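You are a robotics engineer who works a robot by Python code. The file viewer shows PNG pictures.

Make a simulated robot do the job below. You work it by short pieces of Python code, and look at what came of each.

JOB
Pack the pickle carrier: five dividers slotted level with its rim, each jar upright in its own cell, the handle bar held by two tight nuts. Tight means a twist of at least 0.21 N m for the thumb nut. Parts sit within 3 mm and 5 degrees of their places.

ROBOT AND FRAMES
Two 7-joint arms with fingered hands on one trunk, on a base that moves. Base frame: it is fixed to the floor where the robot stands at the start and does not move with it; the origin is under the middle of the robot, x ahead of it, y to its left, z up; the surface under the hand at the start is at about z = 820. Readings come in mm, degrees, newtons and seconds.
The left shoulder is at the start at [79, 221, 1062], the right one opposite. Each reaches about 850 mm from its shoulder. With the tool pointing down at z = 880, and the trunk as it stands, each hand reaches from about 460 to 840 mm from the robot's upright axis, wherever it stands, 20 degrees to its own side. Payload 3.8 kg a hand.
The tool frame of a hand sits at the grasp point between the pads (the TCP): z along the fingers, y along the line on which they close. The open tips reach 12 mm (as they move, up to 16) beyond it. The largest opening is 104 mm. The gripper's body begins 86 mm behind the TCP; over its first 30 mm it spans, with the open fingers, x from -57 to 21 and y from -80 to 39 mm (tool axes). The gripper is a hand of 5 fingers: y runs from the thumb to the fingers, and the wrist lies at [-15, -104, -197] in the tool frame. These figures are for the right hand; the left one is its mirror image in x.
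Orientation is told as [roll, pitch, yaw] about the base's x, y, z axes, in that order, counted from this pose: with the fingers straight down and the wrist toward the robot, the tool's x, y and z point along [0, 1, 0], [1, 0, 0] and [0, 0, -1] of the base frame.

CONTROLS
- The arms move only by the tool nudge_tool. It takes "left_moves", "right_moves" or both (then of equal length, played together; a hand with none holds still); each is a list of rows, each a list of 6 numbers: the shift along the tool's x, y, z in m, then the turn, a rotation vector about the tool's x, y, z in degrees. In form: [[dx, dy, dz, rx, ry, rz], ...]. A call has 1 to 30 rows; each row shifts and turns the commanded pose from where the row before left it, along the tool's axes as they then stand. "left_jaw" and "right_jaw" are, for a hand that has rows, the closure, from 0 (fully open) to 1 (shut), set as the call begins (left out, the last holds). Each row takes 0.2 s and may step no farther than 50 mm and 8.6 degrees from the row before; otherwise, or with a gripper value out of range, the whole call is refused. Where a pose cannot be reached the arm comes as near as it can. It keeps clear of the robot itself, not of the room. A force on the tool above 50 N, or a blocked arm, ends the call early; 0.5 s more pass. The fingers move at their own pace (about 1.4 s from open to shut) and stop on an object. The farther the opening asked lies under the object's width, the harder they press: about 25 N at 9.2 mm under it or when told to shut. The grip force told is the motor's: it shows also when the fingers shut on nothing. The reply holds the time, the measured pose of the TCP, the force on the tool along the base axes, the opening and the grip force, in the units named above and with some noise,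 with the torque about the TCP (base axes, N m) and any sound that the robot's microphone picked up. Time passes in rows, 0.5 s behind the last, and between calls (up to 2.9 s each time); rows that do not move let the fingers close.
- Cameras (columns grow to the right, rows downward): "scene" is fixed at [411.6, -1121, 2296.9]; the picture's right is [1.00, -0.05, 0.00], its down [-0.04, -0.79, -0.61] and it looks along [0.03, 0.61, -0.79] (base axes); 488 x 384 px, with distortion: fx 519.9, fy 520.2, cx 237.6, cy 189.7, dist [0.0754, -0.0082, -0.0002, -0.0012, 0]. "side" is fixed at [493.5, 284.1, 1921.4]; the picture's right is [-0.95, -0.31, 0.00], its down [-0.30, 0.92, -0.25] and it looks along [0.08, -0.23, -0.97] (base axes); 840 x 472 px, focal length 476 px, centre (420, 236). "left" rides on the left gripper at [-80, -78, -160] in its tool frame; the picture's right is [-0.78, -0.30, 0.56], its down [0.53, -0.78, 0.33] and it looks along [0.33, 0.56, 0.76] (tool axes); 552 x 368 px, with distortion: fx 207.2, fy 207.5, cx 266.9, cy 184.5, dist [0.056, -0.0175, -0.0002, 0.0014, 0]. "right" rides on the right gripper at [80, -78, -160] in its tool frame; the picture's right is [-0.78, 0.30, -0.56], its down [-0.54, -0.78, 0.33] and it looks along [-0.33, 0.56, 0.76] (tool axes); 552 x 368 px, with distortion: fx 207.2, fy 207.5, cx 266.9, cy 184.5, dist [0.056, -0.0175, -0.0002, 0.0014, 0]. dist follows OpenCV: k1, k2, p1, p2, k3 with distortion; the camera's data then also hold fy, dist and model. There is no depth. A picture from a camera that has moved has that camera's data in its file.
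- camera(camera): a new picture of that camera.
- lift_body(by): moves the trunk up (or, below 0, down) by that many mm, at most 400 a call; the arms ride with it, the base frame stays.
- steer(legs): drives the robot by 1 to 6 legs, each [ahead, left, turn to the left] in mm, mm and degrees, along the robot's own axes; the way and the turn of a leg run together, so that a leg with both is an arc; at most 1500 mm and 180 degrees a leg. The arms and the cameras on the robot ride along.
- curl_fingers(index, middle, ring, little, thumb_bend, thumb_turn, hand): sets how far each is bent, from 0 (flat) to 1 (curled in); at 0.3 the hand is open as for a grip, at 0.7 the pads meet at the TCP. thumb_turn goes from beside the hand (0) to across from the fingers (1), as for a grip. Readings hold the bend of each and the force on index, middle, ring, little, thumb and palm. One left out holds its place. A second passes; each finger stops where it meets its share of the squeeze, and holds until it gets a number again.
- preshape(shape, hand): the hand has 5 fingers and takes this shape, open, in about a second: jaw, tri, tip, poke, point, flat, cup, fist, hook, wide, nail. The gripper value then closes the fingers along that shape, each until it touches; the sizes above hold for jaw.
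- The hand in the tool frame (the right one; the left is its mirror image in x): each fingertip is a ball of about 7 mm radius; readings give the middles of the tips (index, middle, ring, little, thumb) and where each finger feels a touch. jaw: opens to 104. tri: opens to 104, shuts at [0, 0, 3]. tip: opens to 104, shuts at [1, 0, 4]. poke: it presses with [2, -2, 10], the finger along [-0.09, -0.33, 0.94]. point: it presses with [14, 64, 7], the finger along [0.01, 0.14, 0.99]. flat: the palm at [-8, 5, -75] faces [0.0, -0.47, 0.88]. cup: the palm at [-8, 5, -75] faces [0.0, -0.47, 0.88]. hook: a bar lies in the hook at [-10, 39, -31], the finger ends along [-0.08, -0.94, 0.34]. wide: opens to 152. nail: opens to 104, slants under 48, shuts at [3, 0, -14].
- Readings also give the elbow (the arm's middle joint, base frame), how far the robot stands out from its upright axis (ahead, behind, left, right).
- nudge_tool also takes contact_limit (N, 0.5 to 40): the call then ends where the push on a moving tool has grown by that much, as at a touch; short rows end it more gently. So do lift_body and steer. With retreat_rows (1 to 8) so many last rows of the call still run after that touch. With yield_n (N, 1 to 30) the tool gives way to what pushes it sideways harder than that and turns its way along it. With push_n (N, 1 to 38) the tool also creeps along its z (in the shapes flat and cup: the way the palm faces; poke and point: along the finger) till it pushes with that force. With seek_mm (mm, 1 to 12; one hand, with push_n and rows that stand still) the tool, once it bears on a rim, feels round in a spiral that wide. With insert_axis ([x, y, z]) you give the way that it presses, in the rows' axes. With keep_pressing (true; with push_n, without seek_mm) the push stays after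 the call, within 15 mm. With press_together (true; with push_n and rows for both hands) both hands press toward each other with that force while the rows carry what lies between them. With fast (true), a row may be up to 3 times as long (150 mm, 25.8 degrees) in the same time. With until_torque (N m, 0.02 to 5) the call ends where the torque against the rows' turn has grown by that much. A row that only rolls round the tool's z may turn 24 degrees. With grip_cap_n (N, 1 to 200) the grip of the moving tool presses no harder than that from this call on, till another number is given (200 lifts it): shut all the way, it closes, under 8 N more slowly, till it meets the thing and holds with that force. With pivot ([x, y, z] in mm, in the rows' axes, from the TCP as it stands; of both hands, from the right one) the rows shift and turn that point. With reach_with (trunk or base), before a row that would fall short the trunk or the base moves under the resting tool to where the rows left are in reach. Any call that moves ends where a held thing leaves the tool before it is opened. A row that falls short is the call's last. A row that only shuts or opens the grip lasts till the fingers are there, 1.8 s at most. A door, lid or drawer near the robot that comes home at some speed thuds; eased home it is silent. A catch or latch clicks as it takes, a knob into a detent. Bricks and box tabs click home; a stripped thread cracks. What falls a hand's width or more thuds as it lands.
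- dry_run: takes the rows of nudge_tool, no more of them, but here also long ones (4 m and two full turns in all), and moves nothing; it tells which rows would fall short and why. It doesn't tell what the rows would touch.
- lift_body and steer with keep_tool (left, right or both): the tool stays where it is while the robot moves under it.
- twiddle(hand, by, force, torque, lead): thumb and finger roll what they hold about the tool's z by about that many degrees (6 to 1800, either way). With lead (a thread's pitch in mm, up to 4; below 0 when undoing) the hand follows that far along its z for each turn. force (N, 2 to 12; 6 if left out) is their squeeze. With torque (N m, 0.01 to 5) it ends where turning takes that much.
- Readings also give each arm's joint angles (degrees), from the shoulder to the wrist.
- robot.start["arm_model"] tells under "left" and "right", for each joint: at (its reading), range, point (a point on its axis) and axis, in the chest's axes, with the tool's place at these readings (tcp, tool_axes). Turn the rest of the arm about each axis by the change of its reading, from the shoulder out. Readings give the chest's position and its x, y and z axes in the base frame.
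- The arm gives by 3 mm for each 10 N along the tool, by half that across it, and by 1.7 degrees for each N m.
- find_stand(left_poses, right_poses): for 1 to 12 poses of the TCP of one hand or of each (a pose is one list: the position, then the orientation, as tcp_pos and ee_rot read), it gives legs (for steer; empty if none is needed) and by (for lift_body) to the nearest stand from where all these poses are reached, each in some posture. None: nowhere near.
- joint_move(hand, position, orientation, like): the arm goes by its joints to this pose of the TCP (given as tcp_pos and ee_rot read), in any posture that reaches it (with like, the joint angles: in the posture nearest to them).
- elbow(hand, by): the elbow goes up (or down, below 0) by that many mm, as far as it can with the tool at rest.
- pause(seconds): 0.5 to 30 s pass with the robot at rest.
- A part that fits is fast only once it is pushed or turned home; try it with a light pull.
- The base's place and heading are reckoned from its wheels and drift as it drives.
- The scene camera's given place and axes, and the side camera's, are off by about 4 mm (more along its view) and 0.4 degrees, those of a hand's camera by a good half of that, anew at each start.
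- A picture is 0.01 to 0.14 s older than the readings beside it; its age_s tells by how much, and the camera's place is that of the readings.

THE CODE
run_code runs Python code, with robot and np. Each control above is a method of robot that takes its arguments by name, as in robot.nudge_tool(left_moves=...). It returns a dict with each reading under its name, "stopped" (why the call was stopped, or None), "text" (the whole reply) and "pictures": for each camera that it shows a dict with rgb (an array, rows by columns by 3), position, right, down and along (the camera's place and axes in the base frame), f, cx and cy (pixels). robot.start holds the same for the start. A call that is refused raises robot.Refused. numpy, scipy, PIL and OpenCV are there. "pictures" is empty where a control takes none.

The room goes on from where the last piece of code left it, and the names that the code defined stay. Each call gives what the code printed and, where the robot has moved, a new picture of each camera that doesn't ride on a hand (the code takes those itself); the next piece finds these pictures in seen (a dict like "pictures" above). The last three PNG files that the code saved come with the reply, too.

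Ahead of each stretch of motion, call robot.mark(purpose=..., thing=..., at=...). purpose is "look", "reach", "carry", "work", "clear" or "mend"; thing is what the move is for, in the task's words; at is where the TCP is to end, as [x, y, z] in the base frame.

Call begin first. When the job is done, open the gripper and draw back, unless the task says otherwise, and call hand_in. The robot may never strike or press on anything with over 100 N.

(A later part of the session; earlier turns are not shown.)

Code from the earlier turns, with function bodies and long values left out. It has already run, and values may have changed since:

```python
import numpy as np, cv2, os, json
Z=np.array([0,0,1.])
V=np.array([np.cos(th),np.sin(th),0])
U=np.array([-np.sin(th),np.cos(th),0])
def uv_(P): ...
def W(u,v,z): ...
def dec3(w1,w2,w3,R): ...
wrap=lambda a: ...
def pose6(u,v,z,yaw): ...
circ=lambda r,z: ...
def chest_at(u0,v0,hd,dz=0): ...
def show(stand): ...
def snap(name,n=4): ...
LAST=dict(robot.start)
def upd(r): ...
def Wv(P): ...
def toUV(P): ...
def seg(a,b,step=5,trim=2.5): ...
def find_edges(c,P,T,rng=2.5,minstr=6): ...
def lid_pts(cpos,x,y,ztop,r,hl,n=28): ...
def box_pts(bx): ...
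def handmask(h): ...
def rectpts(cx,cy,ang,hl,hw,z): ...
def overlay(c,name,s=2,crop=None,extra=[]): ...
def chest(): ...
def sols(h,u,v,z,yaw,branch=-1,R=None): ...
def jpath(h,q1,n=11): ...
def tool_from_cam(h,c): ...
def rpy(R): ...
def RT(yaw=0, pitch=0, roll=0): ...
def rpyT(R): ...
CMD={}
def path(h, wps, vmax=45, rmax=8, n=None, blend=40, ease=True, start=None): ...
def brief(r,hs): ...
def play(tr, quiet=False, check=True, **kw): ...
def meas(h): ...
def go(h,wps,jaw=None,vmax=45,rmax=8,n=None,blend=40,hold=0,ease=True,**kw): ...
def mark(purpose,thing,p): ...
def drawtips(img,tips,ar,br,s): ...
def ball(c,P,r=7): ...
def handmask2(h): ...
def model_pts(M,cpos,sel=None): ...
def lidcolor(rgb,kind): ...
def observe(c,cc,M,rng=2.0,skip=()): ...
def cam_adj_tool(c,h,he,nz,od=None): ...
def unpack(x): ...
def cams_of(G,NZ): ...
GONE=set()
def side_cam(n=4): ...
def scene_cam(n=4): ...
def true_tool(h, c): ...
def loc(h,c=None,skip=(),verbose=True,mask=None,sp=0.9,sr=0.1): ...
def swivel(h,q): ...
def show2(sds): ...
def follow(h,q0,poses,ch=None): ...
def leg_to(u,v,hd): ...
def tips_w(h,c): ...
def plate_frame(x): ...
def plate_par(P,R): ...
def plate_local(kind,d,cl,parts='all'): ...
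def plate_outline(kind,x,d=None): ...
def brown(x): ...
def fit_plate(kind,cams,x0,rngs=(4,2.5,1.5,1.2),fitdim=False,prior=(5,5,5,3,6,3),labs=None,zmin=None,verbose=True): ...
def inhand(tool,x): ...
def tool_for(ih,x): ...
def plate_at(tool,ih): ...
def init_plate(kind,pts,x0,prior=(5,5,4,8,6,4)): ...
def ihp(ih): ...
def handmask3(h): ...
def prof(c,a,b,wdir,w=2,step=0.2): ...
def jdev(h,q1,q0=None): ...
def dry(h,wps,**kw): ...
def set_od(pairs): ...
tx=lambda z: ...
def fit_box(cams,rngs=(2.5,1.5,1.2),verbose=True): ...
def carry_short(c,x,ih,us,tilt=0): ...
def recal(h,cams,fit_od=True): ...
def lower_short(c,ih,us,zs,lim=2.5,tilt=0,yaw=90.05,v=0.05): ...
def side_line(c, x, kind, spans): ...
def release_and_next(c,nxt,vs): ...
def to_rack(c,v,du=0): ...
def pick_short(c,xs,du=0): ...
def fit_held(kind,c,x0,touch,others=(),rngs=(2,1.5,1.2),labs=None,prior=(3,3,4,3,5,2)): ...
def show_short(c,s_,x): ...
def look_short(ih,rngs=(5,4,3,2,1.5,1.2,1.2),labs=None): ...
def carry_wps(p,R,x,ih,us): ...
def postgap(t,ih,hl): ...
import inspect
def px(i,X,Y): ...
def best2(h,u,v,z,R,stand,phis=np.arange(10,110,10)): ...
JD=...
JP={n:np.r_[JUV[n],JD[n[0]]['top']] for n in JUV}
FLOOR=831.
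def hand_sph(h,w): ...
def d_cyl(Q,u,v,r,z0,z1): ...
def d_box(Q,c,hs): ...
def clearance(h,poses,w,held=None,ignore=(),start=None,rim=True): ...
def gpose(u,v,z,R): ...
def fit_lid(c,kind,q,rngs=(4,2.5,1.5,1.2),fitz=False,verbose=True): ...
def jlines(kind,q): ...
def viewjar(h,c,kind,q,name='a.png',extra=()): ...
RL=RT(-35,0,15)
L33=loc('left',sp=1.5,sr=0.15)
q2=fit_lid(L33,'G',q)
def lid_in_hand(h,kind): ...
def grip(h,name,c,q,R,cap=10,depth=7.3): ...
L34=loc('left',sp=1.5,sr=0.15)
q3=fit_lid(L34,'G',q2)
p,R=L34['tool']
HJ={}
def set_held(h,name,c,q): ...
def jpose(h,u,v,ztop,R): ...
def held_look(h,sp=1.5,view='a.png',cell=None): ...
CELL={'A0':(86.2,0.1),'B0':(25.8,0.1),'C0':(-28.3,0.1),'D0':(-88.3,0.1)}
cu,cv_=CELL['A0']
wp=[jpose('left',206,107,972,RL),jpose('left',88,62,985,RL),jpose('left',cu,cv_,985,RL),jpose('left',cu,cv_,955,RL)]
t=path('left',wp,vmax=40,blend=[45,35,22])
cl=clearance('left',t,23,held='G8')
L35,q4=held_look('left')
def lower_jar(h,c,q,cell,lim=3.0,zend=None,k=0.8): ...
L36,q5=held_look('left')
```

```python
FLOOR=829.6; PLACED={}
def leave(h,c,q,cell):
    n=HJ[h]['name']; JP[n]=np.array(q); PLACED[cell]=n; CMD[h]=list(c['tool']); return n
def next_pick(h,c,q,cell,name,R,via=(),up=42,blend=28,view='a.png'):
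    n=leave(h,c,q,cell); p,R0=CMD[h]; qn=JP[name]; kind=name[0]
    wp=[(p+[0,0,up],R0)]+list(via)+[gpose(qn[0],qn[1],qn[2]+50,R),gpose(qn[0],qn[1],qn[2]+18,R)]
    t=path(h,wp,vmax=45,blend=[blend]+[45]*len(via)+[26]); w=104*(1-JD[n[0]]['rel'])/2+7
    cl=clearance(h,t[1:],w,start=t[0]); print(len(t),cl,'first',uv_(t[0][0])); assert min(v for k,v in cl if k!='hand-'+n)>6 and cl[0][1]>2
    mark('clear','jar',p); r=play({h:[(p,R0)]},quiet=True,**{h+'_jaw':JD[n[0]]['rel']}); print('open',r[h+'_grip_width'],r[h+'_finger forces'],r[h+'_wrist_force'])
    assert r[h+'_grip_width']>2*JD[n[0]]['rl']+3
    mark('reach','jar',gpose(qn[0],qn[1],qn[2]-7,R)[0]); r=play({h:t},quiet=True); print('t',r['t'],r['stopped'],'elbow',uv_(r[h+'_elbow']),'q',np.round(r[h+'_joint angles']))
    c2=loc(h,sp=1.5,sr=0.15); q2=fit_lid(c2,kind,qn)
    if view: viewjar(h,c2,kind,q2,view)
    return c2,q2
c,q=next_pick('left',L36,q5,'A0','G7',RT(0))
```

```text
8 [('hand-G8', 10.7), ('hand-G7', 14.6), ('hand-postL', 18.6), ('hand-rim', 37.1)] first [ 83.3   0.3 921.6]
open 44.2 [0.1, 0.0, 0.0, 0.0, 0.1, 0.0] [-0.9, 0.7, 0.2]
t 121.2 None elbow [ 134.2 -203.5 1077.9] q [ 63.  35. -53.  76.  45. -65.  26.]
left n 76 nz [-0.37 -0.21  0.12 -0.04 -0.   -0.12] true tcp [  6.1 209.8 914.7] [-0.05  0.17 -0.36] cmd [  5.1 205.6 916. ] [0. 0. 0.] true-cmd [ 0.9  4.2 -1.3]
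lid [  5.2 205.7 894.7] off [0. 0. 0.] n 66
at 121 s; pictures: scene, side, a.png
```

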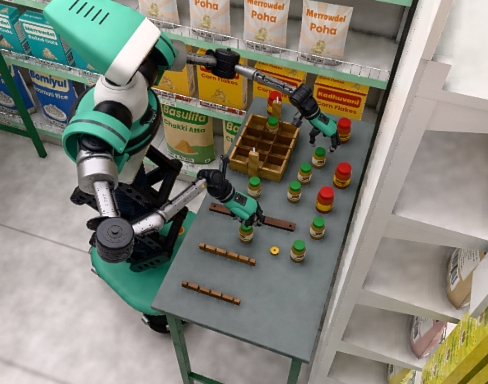

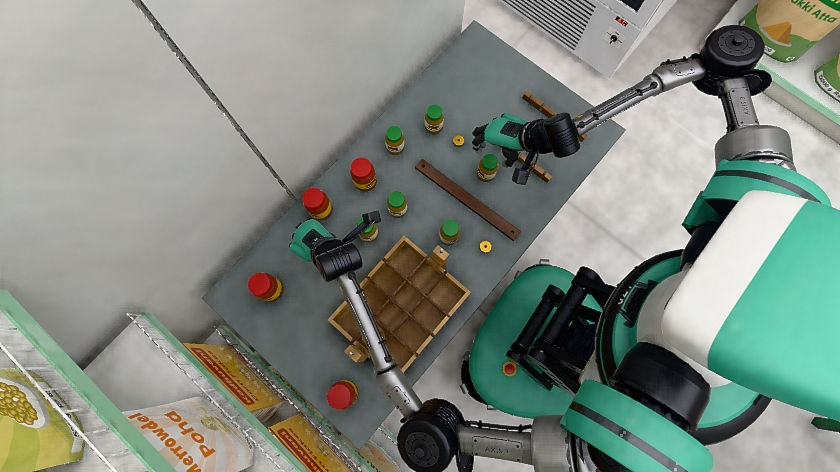

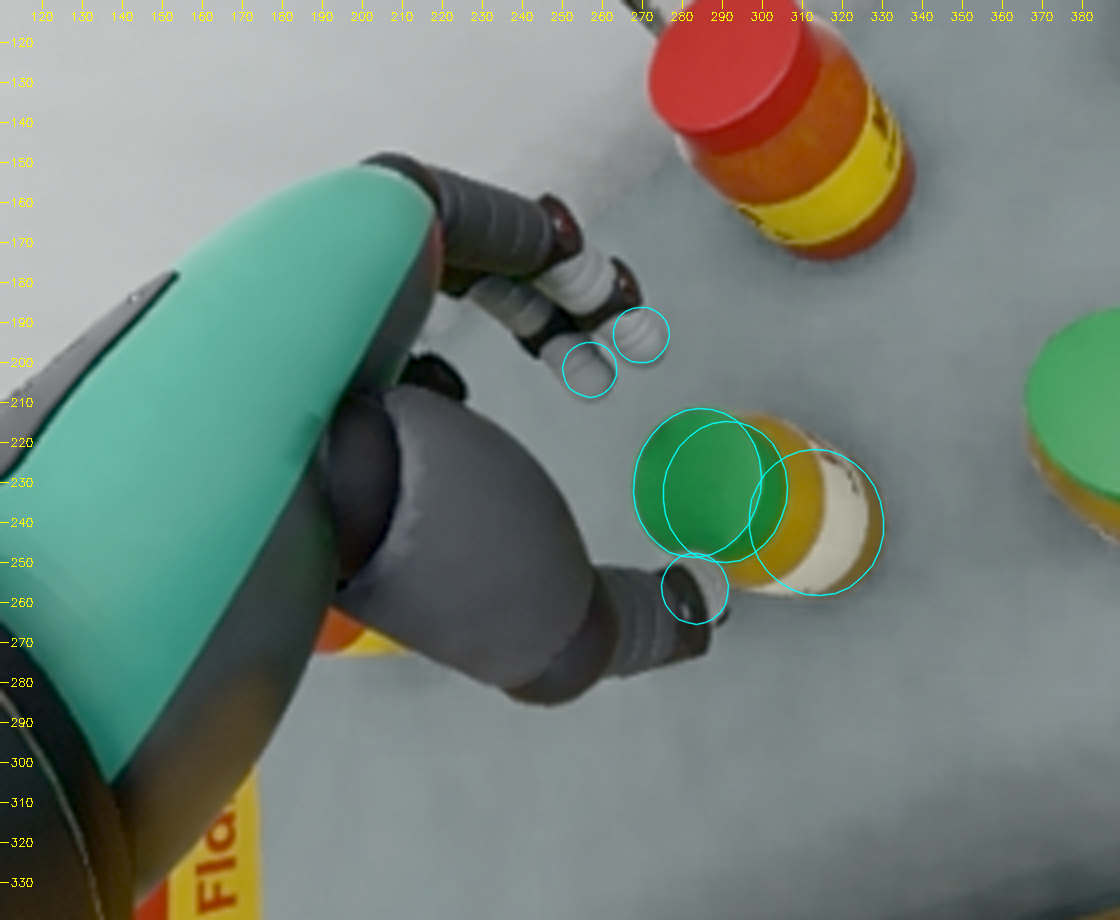

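```python
def shrink(d,th=1.1):
    a=np.array([d@U,d@V]); a=np.sign(a)*np.maximum(np.abs(a)-th,0); return a[0]*U+a[1]*V
def grip(h,name,c,q,R,cap=10,depth=7.3):
    CMD[h]=list(c['tool']); p0,R0=CMD[h]; tg=gpose(q[0],q[1],q[2]-depth,R0); mark('reach','jar',tg[0])
    d=tg[0]-p0; dh=shrink(d)
    tr=[(p0+dh*a+d*[0,0,1]*b,R0) for a,b in((.8,.22),(1,.62),(1,.92),(1,1))]
    r=play({h:tr},quiet=True,**{h+'_jaw':JD[name[0]]['op']}); F0=np.array(r[h+'_wrist_force'])
    if r['stopped'] or np.linalg.norm(F0)>3: raise RuntimeError(str(r['stopped'])+str(F0))
    r=play({h:[tr[-1]]},quiet=True,grip_cap_n=cap,**{h+'_jaw':1.0})
    print('grip',name,'w',r[h+'_grip_width'],'g',r[h+'_grip_force'],'ff',r[h+'_finger forces'],'F',r[h+'_wrist_force'],r['stopped'])
    GONE.add(name)
    c2=loc(h,sp=1.5,sr=0.15,verbose=False); q3=fit_lid(c2,name[0],q,rngs=(3,2,1.5,1.2)); set_held(h,name,c2,q3)
    tp=toUV(tips_w(h,c2))[[0,1,4]]-q3; print('lid top in tool',np.round(HJ[h]['top'],1),'tip r',np.round(np.hypot(tp[:,0],tp[:,1]),1),'tip z',np.round(tp[:,2],1))
    ff=np.array(r[h+'_finger forces'])[[0,1,4]]; assert ff.min()>1.5 and abs(r[h+'_grip_width']-(2*JD[name[0]]['rl']-4.5))<3.5
    CMD[h]=list(c2['tool']); return c2,q3
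def carry(h,q,cell,R,via=(),zt=None,z0=None,view='a.png',bl=None,minc=6):
    n=HJ[h]['name']; H=JD[n[0]]['h']; cu,cv_=CELL[cell]; zh=871.4+9+H; zt=zt or zh+30
    wp=[jpose(h,q[0],q[1],z0 or zt,CMD[h][1])]+list(via)+[jpose(h,cu,cv_,zt,R),jpose(h,cu,cv_,zh,R)]
    t=path(h,wp,vmax=42,blend=bl or [45]+[40]*len(via)+[22]); cl=clearance(h,t,JD[n[0]]['rl']+5,held=n); print(len(t),cl); assert cl[0][1]>minc
    cl=clearance(h,[jpose(h,cu,cv_,FLOOR+H,R)],104*(1-JD[n[0]]['rel'])/2+7,start=t[-1],rim=False,ignore=[n]); print('placed',cl); assert cl[0][1]>2
    mark('carry','jar',jpose(h,cu,cv_,FLOOR+H,R)[0]); r=play({h:t},quiet=True); print('t',r['t'],r['stopped'],'elbow',uv_(r[h+'_elbow']),'q',np.round(r[h+'_joint angles']))
    return held_look(h,view=view)
def lower_jar(h,c,q,cell,lim=3.0,zend=None):
    kind=HJ[h]['name'][0]; zt=FLOOR+JD[kind]['h'] if zend is None else zend
    CMD[h]=list(c['tool']); p0,R=CMD[h]; d=W(*CELL[cell],0)-W(q[0],q[1],0); dz=zt-q[2]
    print('corr',np.round([d@U,d@V,dz],1)); d=shrink(d,0.9)
    tr=[(p0+d*0.7+[0,0,-1.5],R),(p0+d+[0,0,-4],R)]+[(p0+d+[0,0,z],R) for z in np.linspace(-4,dz,5)[1:]] if dz<-20 else [(p0+d+[0,0,dz*.4],R),(p0+d+[0,0,dz],R)]
    mark('carry','jar',tr[-1][0]); r=play({h:tr},quiet=True,contact_limit=lim)
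    print('t',r['t'],'F',r[h+'_wrist_force'],'stopped',r['stopped'],'elbow',uv_(r[h+'_elbow'])); return r
c,q=grip('left','G7',c,q,RT(0))
c,q=carry('left',q,'B0',RT(-8))
```

```text
grip G7 w 31.3 g 10.1 ff [4.0, 3.7, 0.1, 0.1, 7.6, 0.1] F [-0.4, -1.8, 0.3] None
lid [  4.8 205.9 894.7] off [-0.4  0.3  0. ] n 58
lid top in tool [-1.1  0.6 -3.4] tip r [25.1 23.4 22.1] tip z [-7.3 -7.6 -6.8]
9 [('jar-rim', 9.3), ('jar-G8', 14.6), ('hand-R2', 43.9), ('jar-G5', 51.0)]
placed [('hand-G8', 30.3), ('hand-postL', 49.1), ('hand-postR', 118.6), ('hand-R4', 130.5)]
t 125.9 None elbow [ 247.4 -370.1 1143.1] q [ 43.  77. -44. 129.  56. -62.  38.]
held G7 pred [ 22.6  -2.6 953.7] seen [ 22.2  -2.5 953.7] lean [-0.  -0.1] true-cmd [-3.2 -2.7 -1.4] w 30.4 F [-0.5, -0.1, -1.4]
at 126 s; pictures: scene, side, a.png
```

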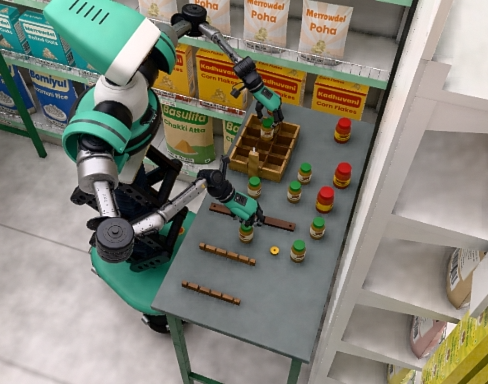

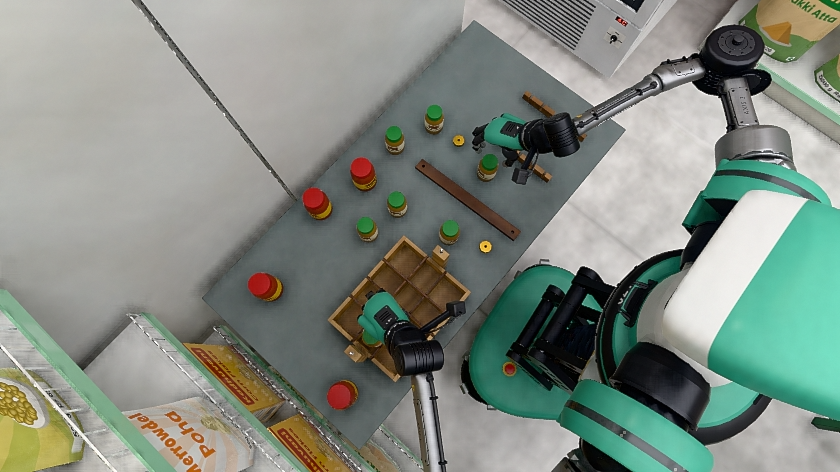

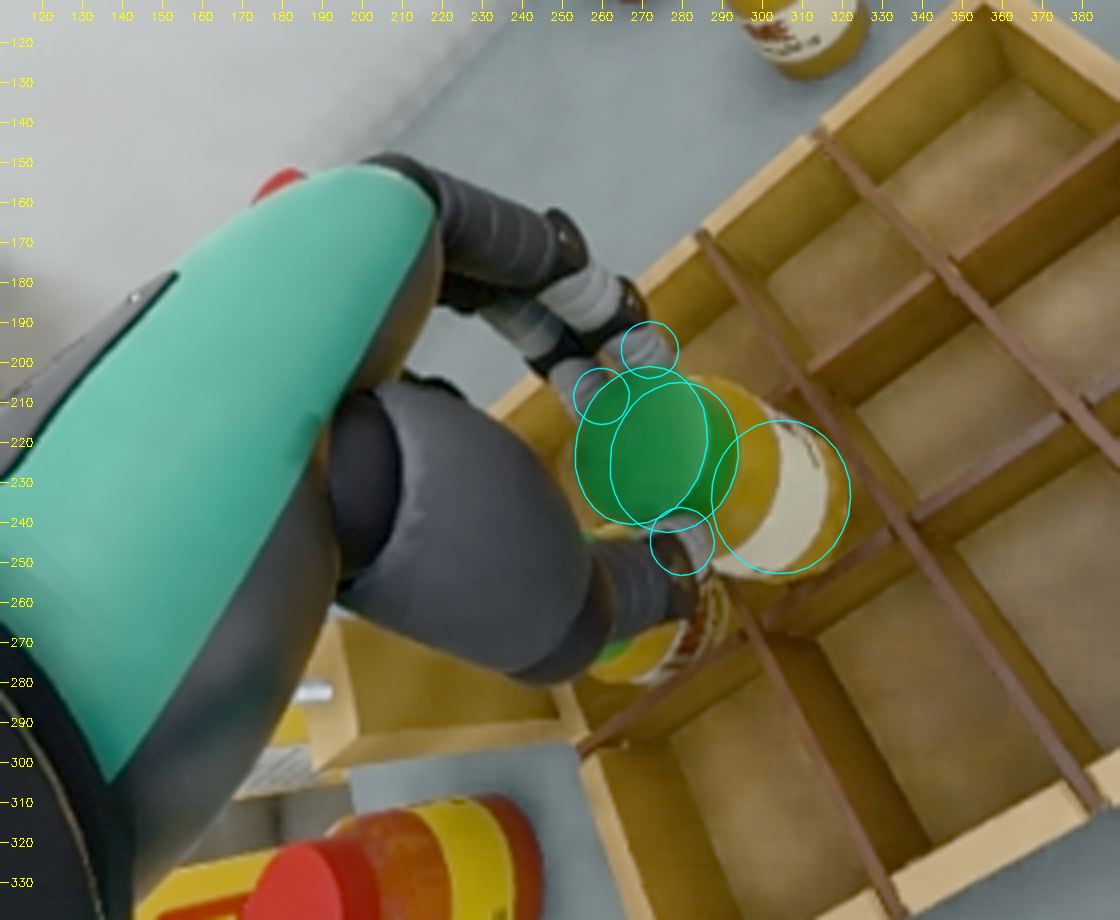

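```python
r=lower_jar('left',c,q,'B0')
c,q=held_look('left')
```

```text
corr [  3.6   2.6 -49.4]
t 128.7 F [0.2, -0.3, -1.1] stopped None elbow [ 243.  -371.6 1128.6]
held G7 pred [ 25.4   1.3 906.2] seen [ 25.1   1.2 906.2] lean [ 0.  -0.1] true-cmd [0.1 2.2 1.9] w 30.4 F [0.2, -0.3, -1.1]
at 129 s; pictures: scene, side, a.png
```

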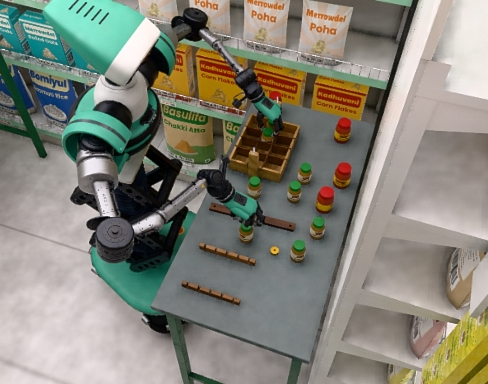

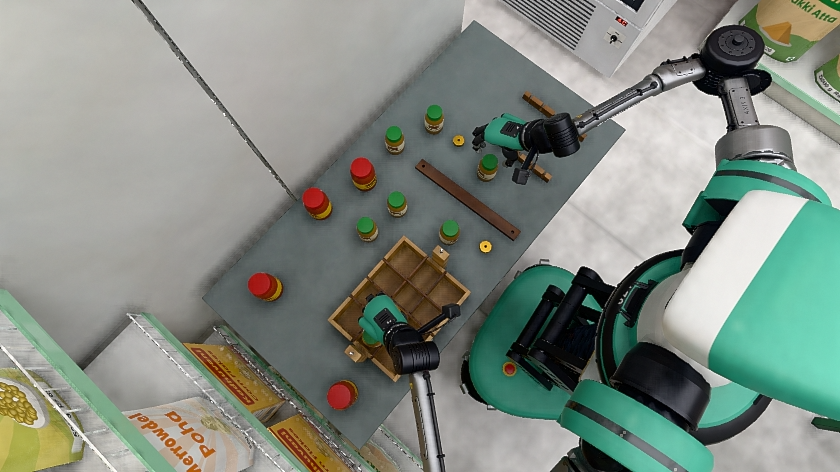

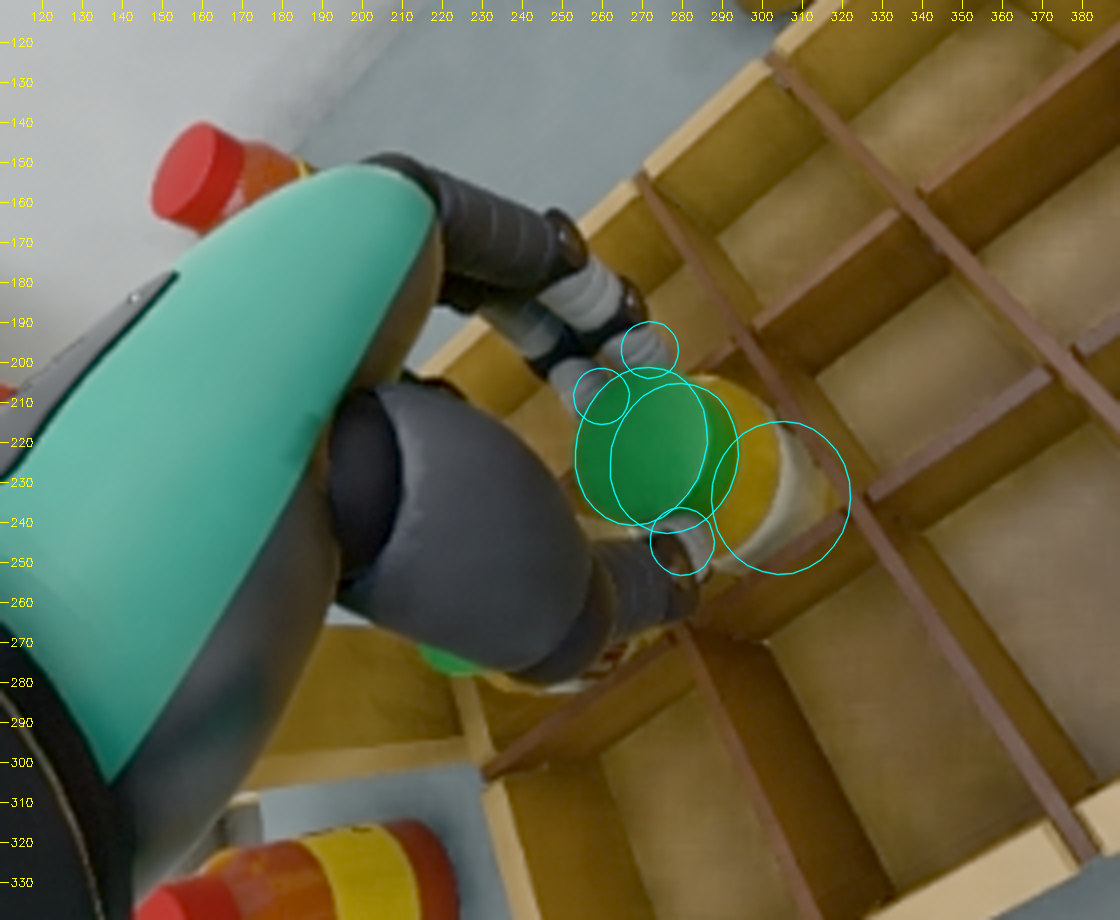

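```python
def land(h,c,q,cell,extra=1.2):
    kind=HJ[h]['name'][0]; CMD[h]=list(c['tool']); p0,R=CMD[h]; d=shrink(W(*CELL[cell],0)-W(q[0],q[1],0),1.2); dz=FLOOR+JD[kind]['h']-q[2]-extra
    tr=[(p0+d+[0,0,dz*.5],R),(p0+d+[0,0,dz],R)]; mark('carry','jar',tr[-1][0]); r=play({h:tr},quiet=True,contact_limit=3.0); print('land F',r[h+'_wrist_force'],r['stopped'])
    return held_look(h,view=None)
def lower_jar(h,c,q,cell,lim=3.0):
    kind=HJ[h]['name'][0]; zt=FLOOR+JD[kind]['h']
    CMD[h]=list(c['tool']); p0,R=CMD[h]; d=W(*CELL[cell],0)-W(q[0],q[1],0); dz=zt-q[2]
    print('corr',np.round([d@U,d@V,dz],1)); d=shrink(d,1.1)
    tr=[(p0+d*0.7+[0,0,-1.5],R),(p0+d+[0,0,-4],R)]+[(p0+d+[0,0,z],R) for z in list(np.linspace(-4,dz+4,4)[1:])+[dz+1.5,dz,dz-1.2,dz-2.2]]
    mark('carry','jar',p0+d+[0,0,dz]); r=play({h:tr},quiet=True,contact_limit=lim)
    print('t',r['t'],'F',r[h+'_wrist_force'],'stopped',r['stopped'],'elbow',uv_(r[h+'_elbow'])); return r
c,q=land('left',c,q,'B0')
assert LAST['left_wrist_force'][2]>-0.7
c,q=next_pick('left',c,q,'B0','G5',RT(0))
```

```text
land F [-0.2, -0.2, -1.6] stopped in row 2 (left hand): the force on the tool changed by as much as was asked; the commanded pose now lies on the row's line, as far along as the tool got
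held G7 pred [ 25.8   1.6 905.5] seen [ 25.9   1.3 905.5] lean [ 0.  -0.1] true-cmd [ 0.3 -0.8  0. ] w 29.9 F [-0.2, -0.2, -1.6]
Traceback (most recent call last):
  File "code97", line 13, in <module>
    assert LAST['left_wrist_force'][2]>-0.7
           ^^^^^^^^^^^^^^^^^^^^^^^^^^^^^^^^
AssertionError
at 130 s; pictures: scene, side
```

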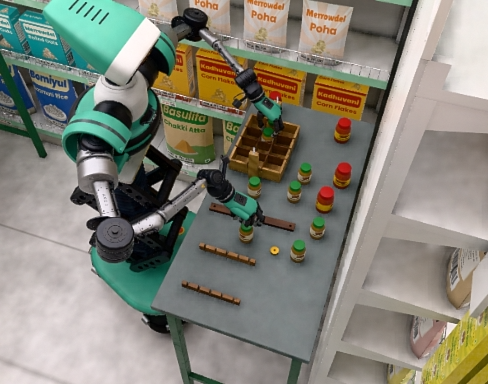

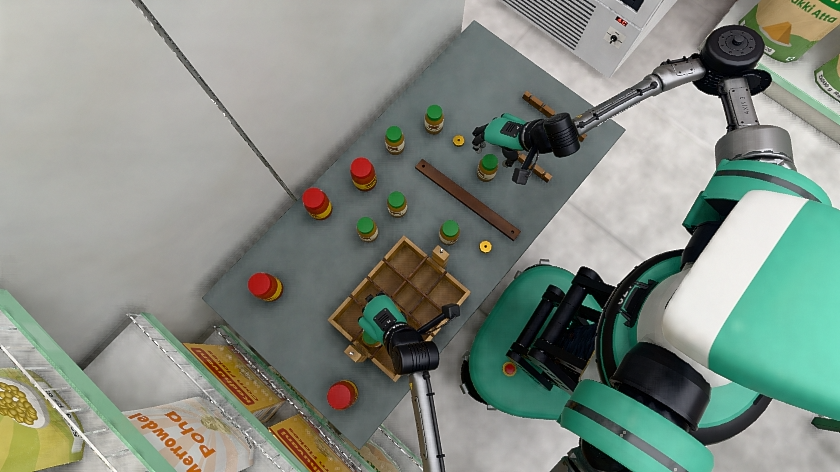

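```python
FLOOR=830.1
c,q=next_pick('left',c,q,'B0','G5',RT(0))
```

```text
8 [('hand-G7', 10.8), ('hand-G5', 14.6), ('hand-G8', 39.0), ('hand-rim', 39.8)] first [ 26.8   1.6 922.2]
open 44.3 [0.0, 0.0, 0.0, 0.0, 0.0, 0.0] [1.0, 0.1, 1.5]
t 133.4 None elbow [ 112.8 -198.9 1062.1] q [ 61.  31. -56.  88.  37. -73.  40.]
left n 124 nz [-0.63 -1.1  -0.23 -0.09  0.03  0.  ] true tcp [-81.9 174.9 917.3] [-0.22  0.25  0.  ] cmd [-85.1 176.5 916. ] [0. 0. 0.] true-cmd [ 3.2 -1.5  1.3]
lid [-85.4 176.6 894.7] off [-0.3  0.1  0. ] n 67
at 133 s; pictures: scene, side, a.png
```

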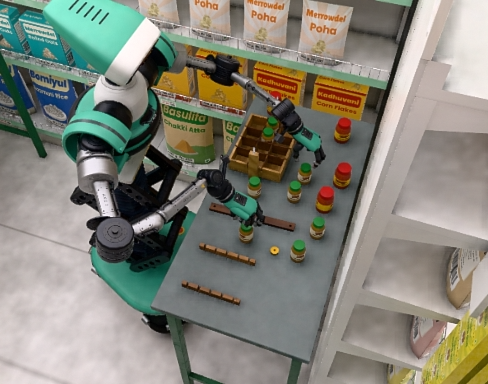

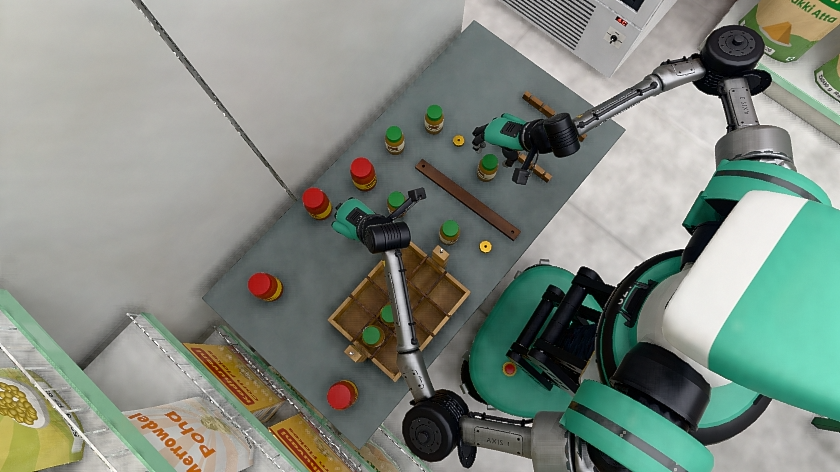

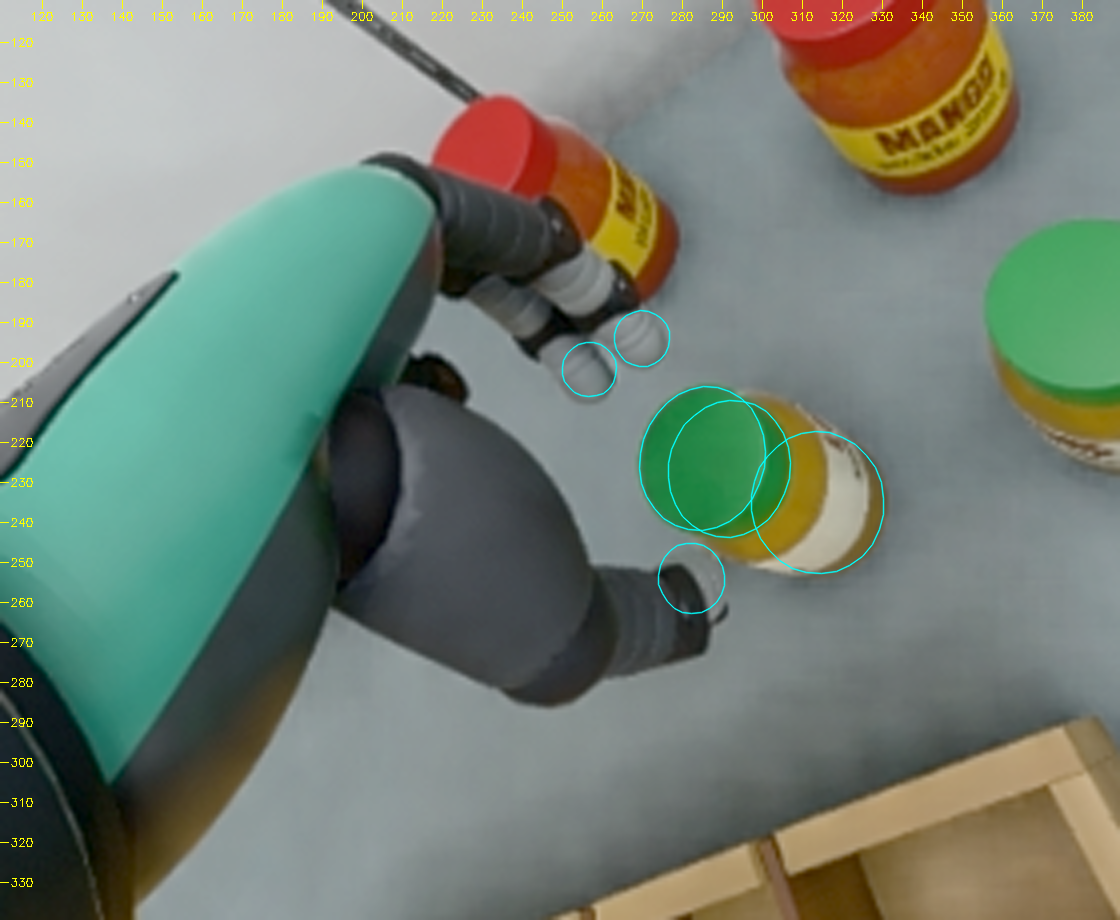

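```python
def settle(h,cell,view='b.png'):
    c,q=held_look(h,view=view); kind=HJ[h]['name'][0]; e=q[:2]-CELL[cell]; dz=q[2]-FLOOR-JD[kind]['h']
    print('cell',cell,'err',np.round(e,1),'dz',round(dz,1)); return c,q,e,dz
c,q=grip('left','G5',c,q,RT(0))
c,q=carry('left',q,'B+',RT(-5))
r=lower_jar('left',c,q,'B+')
c,q,e,dz=settle('left','B+')
```

```text
grip G5 w 29.9 g 9.8 ff [4.1, 4.8, 0.0, 0.0, 8.8, 0.0] F [0.3, -0.4, -0.7] None
lid [-85.6 177.1 894.7] off [-0.2  0.5  0. ] n 50
lid top in tool [ 1.7 -0.3 -5.8] tip r [24.3 22.3 23.8] tip z [ -9.7 -10.1  -8.5]
8 [('jar-rim', 6.9), ('jar-G7', 15.2), ('hand-G7', 37.8), ('jar-G8', 41.3)]
placed [('hand-G7', 0.8), ('hand-G8', 36.7), ('hand-postL', 48.0), ('hand-postR', 86.3)]
Traceback (most recent call last):
  File "code99", line 5, in <module>
    c,q=carry('left',q,'B+',RT(-5))
        ~~~~~^^^^^^^^^^^^^^^^^^^^^^
  File "code95", line 20, in carry
    cl=clearance(h,[jpose(h,cu,cv_,FLOOR+H,R)],104*(1-JD[n[0]]['rel'])/2+7,start=t[-1],rim=False,ignore=[n]); print('placed',cl); assert cl[0][1]>2
                                                                                                                                         ^^^^^^^^^^
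AssertionError
at 136 s; pictures: scene, side
```

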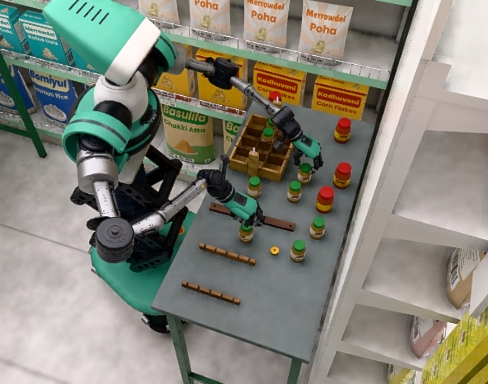

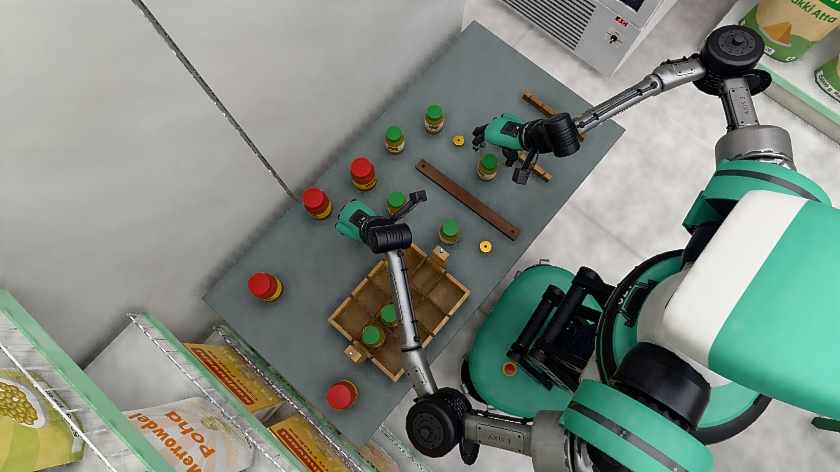

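```python
c,q=carry('left',q,'B+',RT(-25))
r=lower_jar('left',c,q,'B+')
c,q,e,dz=settle('left','B+')
```

```text
8 [('jar-rim', 6.9), ('jar-G7', 14.7), ('hand-G7', 38.8), ('jar-G8', 40.9)]
placed [('hand-G7', 4.9), ('hand-G8', 26.9), ('hand-postL', 38.4), ('hand-postR', 116.8)]
t 138.4 None elbow [ 222.1 -320.8 1101.2] q [ 47.  63. -42. 110.  69. -63.   6.]
held G5 pred [ 27.7  61.  957.6] seen [ 27.8  60.9 957.6] lean [-0.1 -0.1] true-cmd [1.9 0.7 2.6] w 29.6 F [0.1, 0.0, -1.0]
corr [ -2.   -0.6 -52.8]
t 141.8 F [0.2, 0.1, -0.3] stopped stopped in row 8 (left hand): the force on the tool changed by as much as was asked; the commanded pose now lies on the row's line, as far along as the tool got elbow [ 221.7 -329.8 1087.1]
held G5 pred [ 26.   59.3 905. ] seen [ 26.  59. 905.] lean [-0.1 -0.1] true-cmd [ 0.4 -0.2 -1. ] w 30.1 F [0.2, 0.1, -0.3]
cell B+ err [ 0.2 -1.3] dz 0.2
at 142 s; pictures: scene, side, a.png, b.png
```

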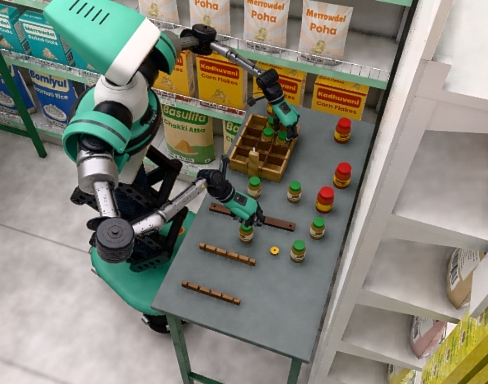

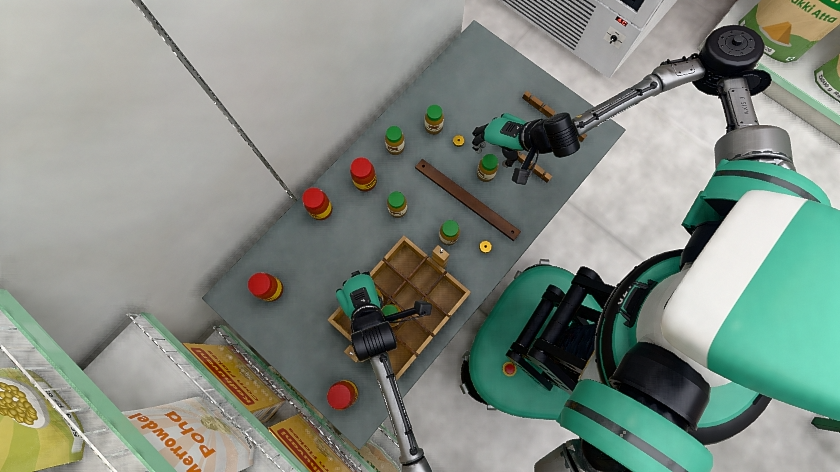

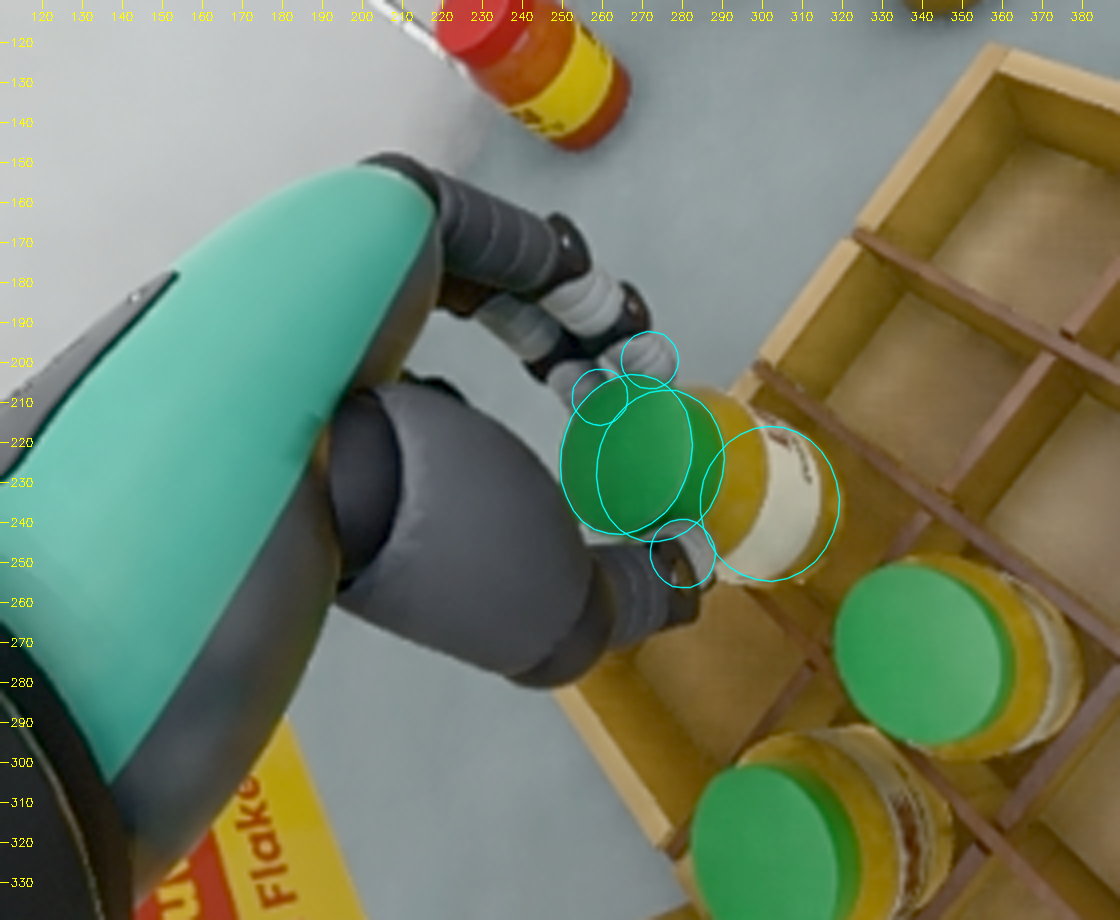

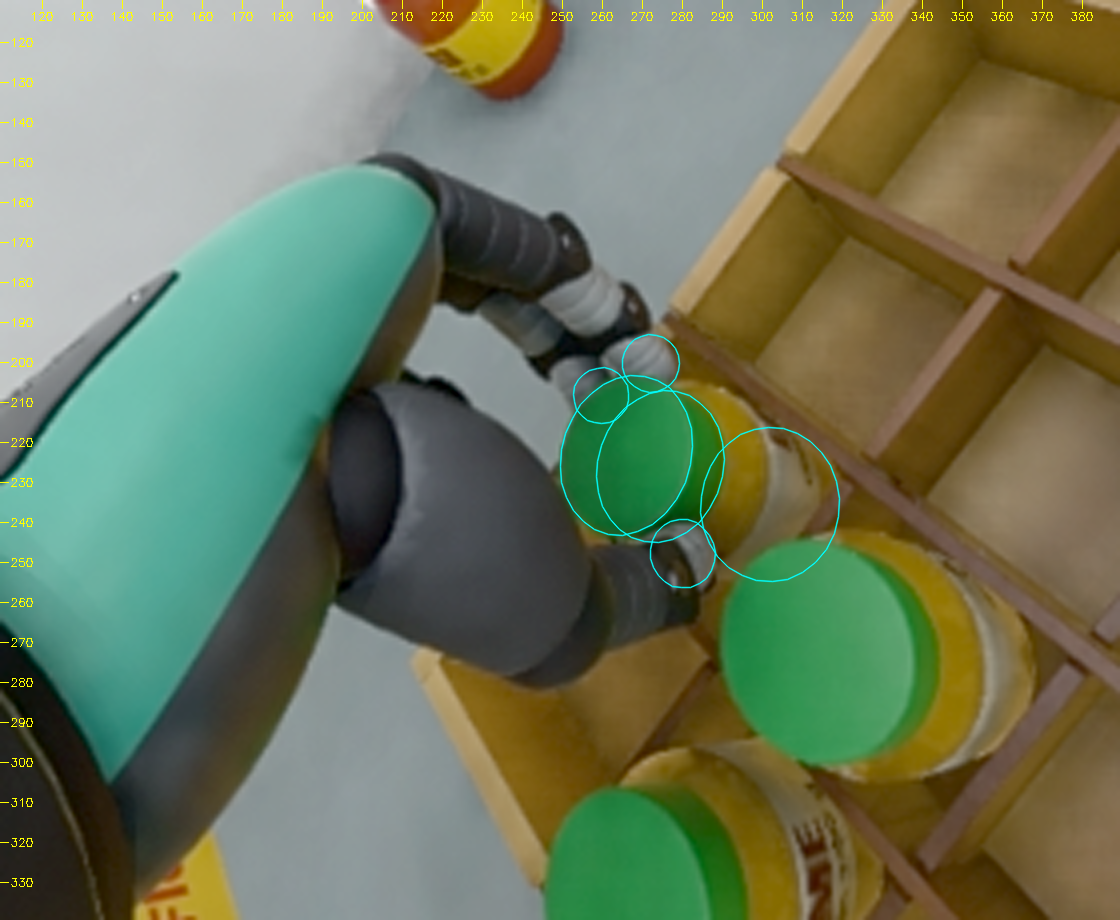

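```python
for n in('G7','G8'): JP[n]=fit_lid(c,'G',np.r_[JP[n][:2],904.8],rngs=(3,2,1.2))
c,q=next_pick('left',c,q,'B+','G4',RT(-15))
```

```text
lid [ 26.3   2.1 904.8] off [0.4 0.8 0. ] n 64
lid [ 85.1   1.3 904.8] off [-0.5 -0.1  0. ] n 54
8 [('hand-G5', 9.5), ('hand-G7', 11.8), ('hand-G4', 14.6), ('hand-G8', 34.7)] first [ 23.8  59.2 920.7]
open 45.0 [0.0, 0.1, 0.1, 0.0, 0.1, 0.1] [0.3, 0.4, 0.9]
t 145.5 None elbow [  73.4 -176.9 1052. ] q [ 61.  22. -57.  86.  39. -72.  30.]
left n 82 nz [-0.72 -0.59 -0.03 -0.05 -0.   -0.03] true tcp [-175.8  164.4  917.6] [  0.06   0.37 -15.38] cmd [-176.4  164.1  916. ] [  0.   0. -15.] true-cmd [0.6 0.3 1.6]
lid [-176.3  164.3  894.7] off [0.1 0.2 0. ] n 67
at 146 s; pictures: scene, side, a.png
```

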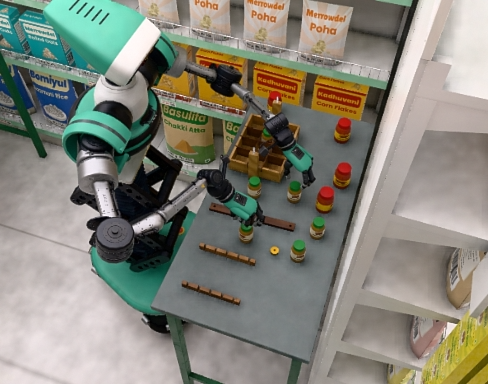

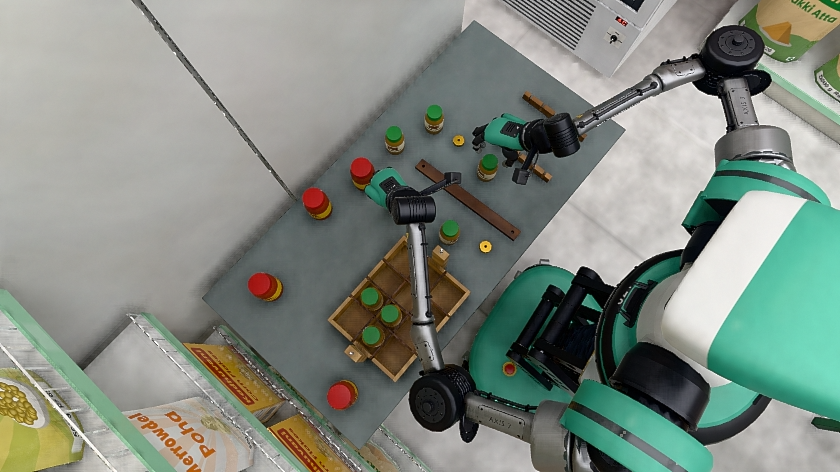

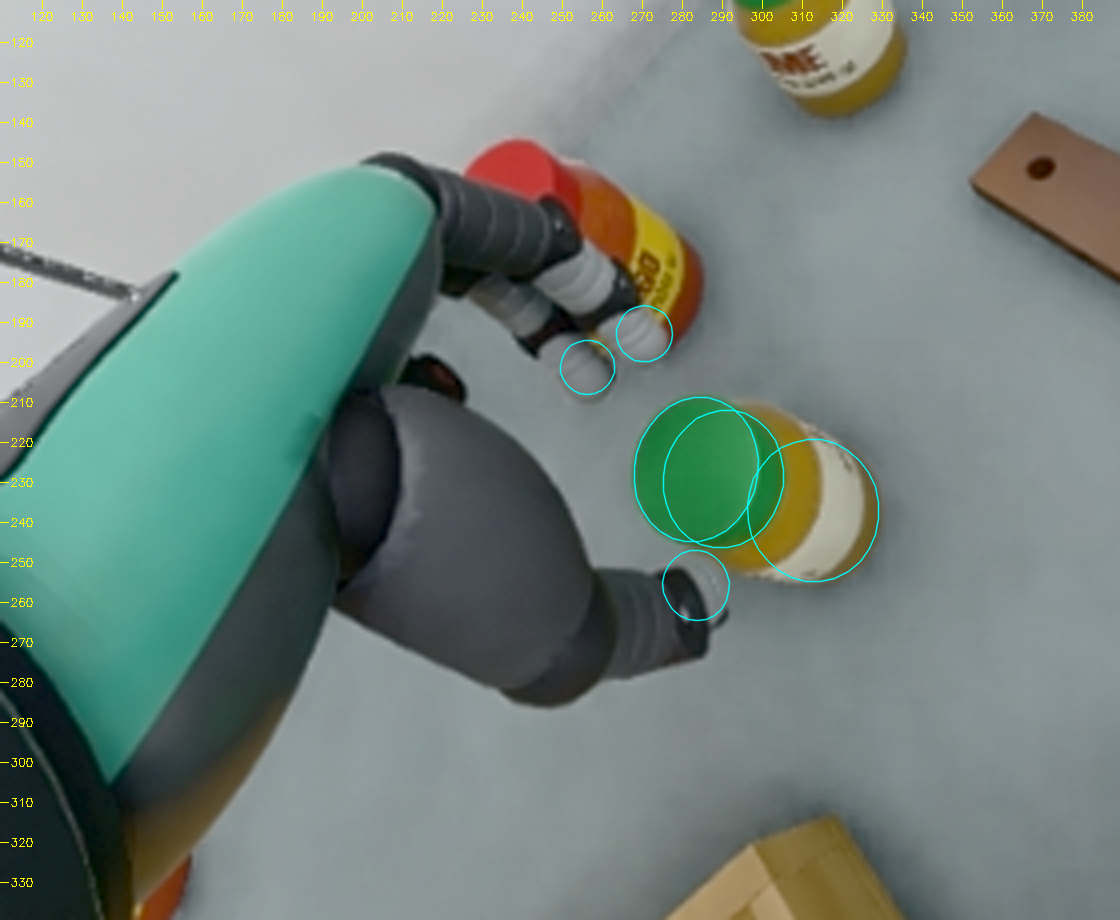

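```python
c,q=grip('left','G4',c,q,RT(-15))
c,q=carry('left',q,'D0',RT(-8),via=[jpose('left',-94,66,985,RT(-11))],z0=975,view=None)
r=lower_jar('left',c,q,'D0')
c,q,e,dz=settle('left','D0')
```

```text
grip G4 w 31.6 g 9.3 ff [3.1, 3.8, 0.0, 0.1, 6.6, 0.0] F [0.2, -0.3, -0.5] None
lid [-176.6  164.6  894.7] off [-0.3  0.3  0. ] n 58
lid top in tool [ 0.2  0.2 -6.8] tip r [24.7 23.6 23.3] tip z [-11.4 -10.3 -10.3]
9 [('jar-rim', 5.9), ('jar-postR', 15.8), ('hand-postR', 20.1), ('hand-R1', 31.9)]
Traceback (most recent call last):
  File "code102", line 2, in <module>
    c,q=carry('left',q,'D0',RT(-8),via=[jpose('left',-94,66,985,RT(-11))],z0=975,view=None)
        ~~~~~^^^^^^^^^^^^^^^^^^^^^^^^^^^^^^^^^^^^^^^^^^^^^^^^^^^^^^^^^^^^^^^^^^^^^^^^^^^^^^
  File "code95", line 19, in carry
    t=path(h,wp,vmax=42,blend=bl or [45]+[40]*len(via)+[22]); cl=clearance(h,t,JD[n[0]]['rl']+5,held=n); print(len(t),cl); assert cl[0][1]>minc
                                                                                                                                  ^^^^^^^^^^^^^
AssertionError
at 148 s; pictures: scene, side
```

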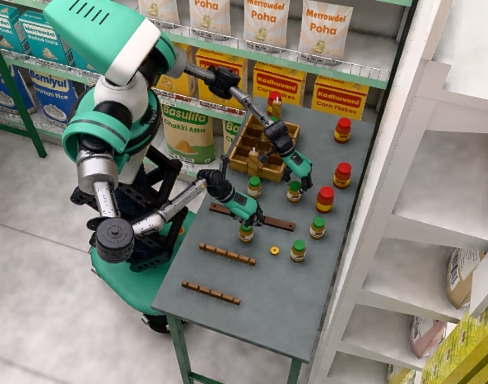

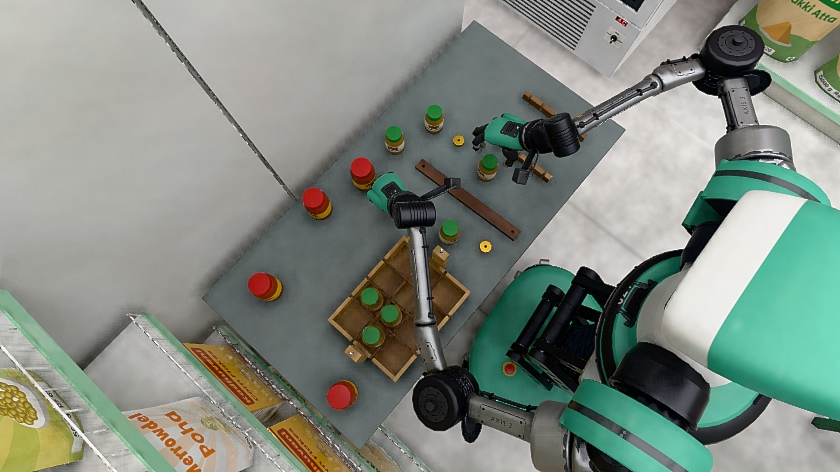

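```python
src=inspect.getsource(clearance).replace("g=toUV(p+R@GP)[0]","g=toUV(p+R@HJ[h]['top'])[0]-[0,0,7]"); exec(src)
grip.__defaults__=(10,6.3)
c,q=carry('left',q,'D0',RT(-8),via=[jpose('left',-94,66,985,RT(-11))],z0=975,view=None)
r=lower_jar('left',c,q,'D0')
c,q,e,dz=settle('left','D0')
```

```text
9 [('jar-rim', 9.0), ('jar-postR', 16.0), ('hand-postR', 20.1), ('hand-R1', 31.9)]
placed [('hand-postR', 21.3), ('hand-G7', 58.6), ('hand-G5', 63.0), ('hand-G6', 75.1)]
t 149.5 stopped in row 5 (left hand): the held thing left the tool; the commanded pose is now the measured one elbow [ 106.5 -192.5 1066.7] q [ 62.  29. -53. 100.  42. -80.  34.]
held G4 pred [-149.4  129.6  981.2] seen [-148.7  129.9  981.2] lean [ 0.1 -0.8] true-cmd [-0.9  0.3  0.2] w 13.3 F [1.4, -0.5, -0.4]
corr [  60.4 -129.8  -76.4]
Traceback (most recent call last):
  File "code103", line 4, in <module>
    r=lower_jar('left',c,q,'D0')
  File "code97", line 10, in lower_jar
    mark('carry','jar',p0+d+[0,0,dz]); r=play({h:tr},quiet=True,contact_limit=lim)
                                         ~~~~^^^^^^^^^^^^^^^^^^^^^^^^^^^^^^^^^^^^^
  File "code21", line 67, in play
    r=upd(robot.nudge_tool(**args,**kw))
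          ~~~~~~~~~~~~~~~~^^^^^^^^^^^^^
Refused: row 1 steps farther than a row can; nothing moved
at 150 s; pictures: scene, side
```

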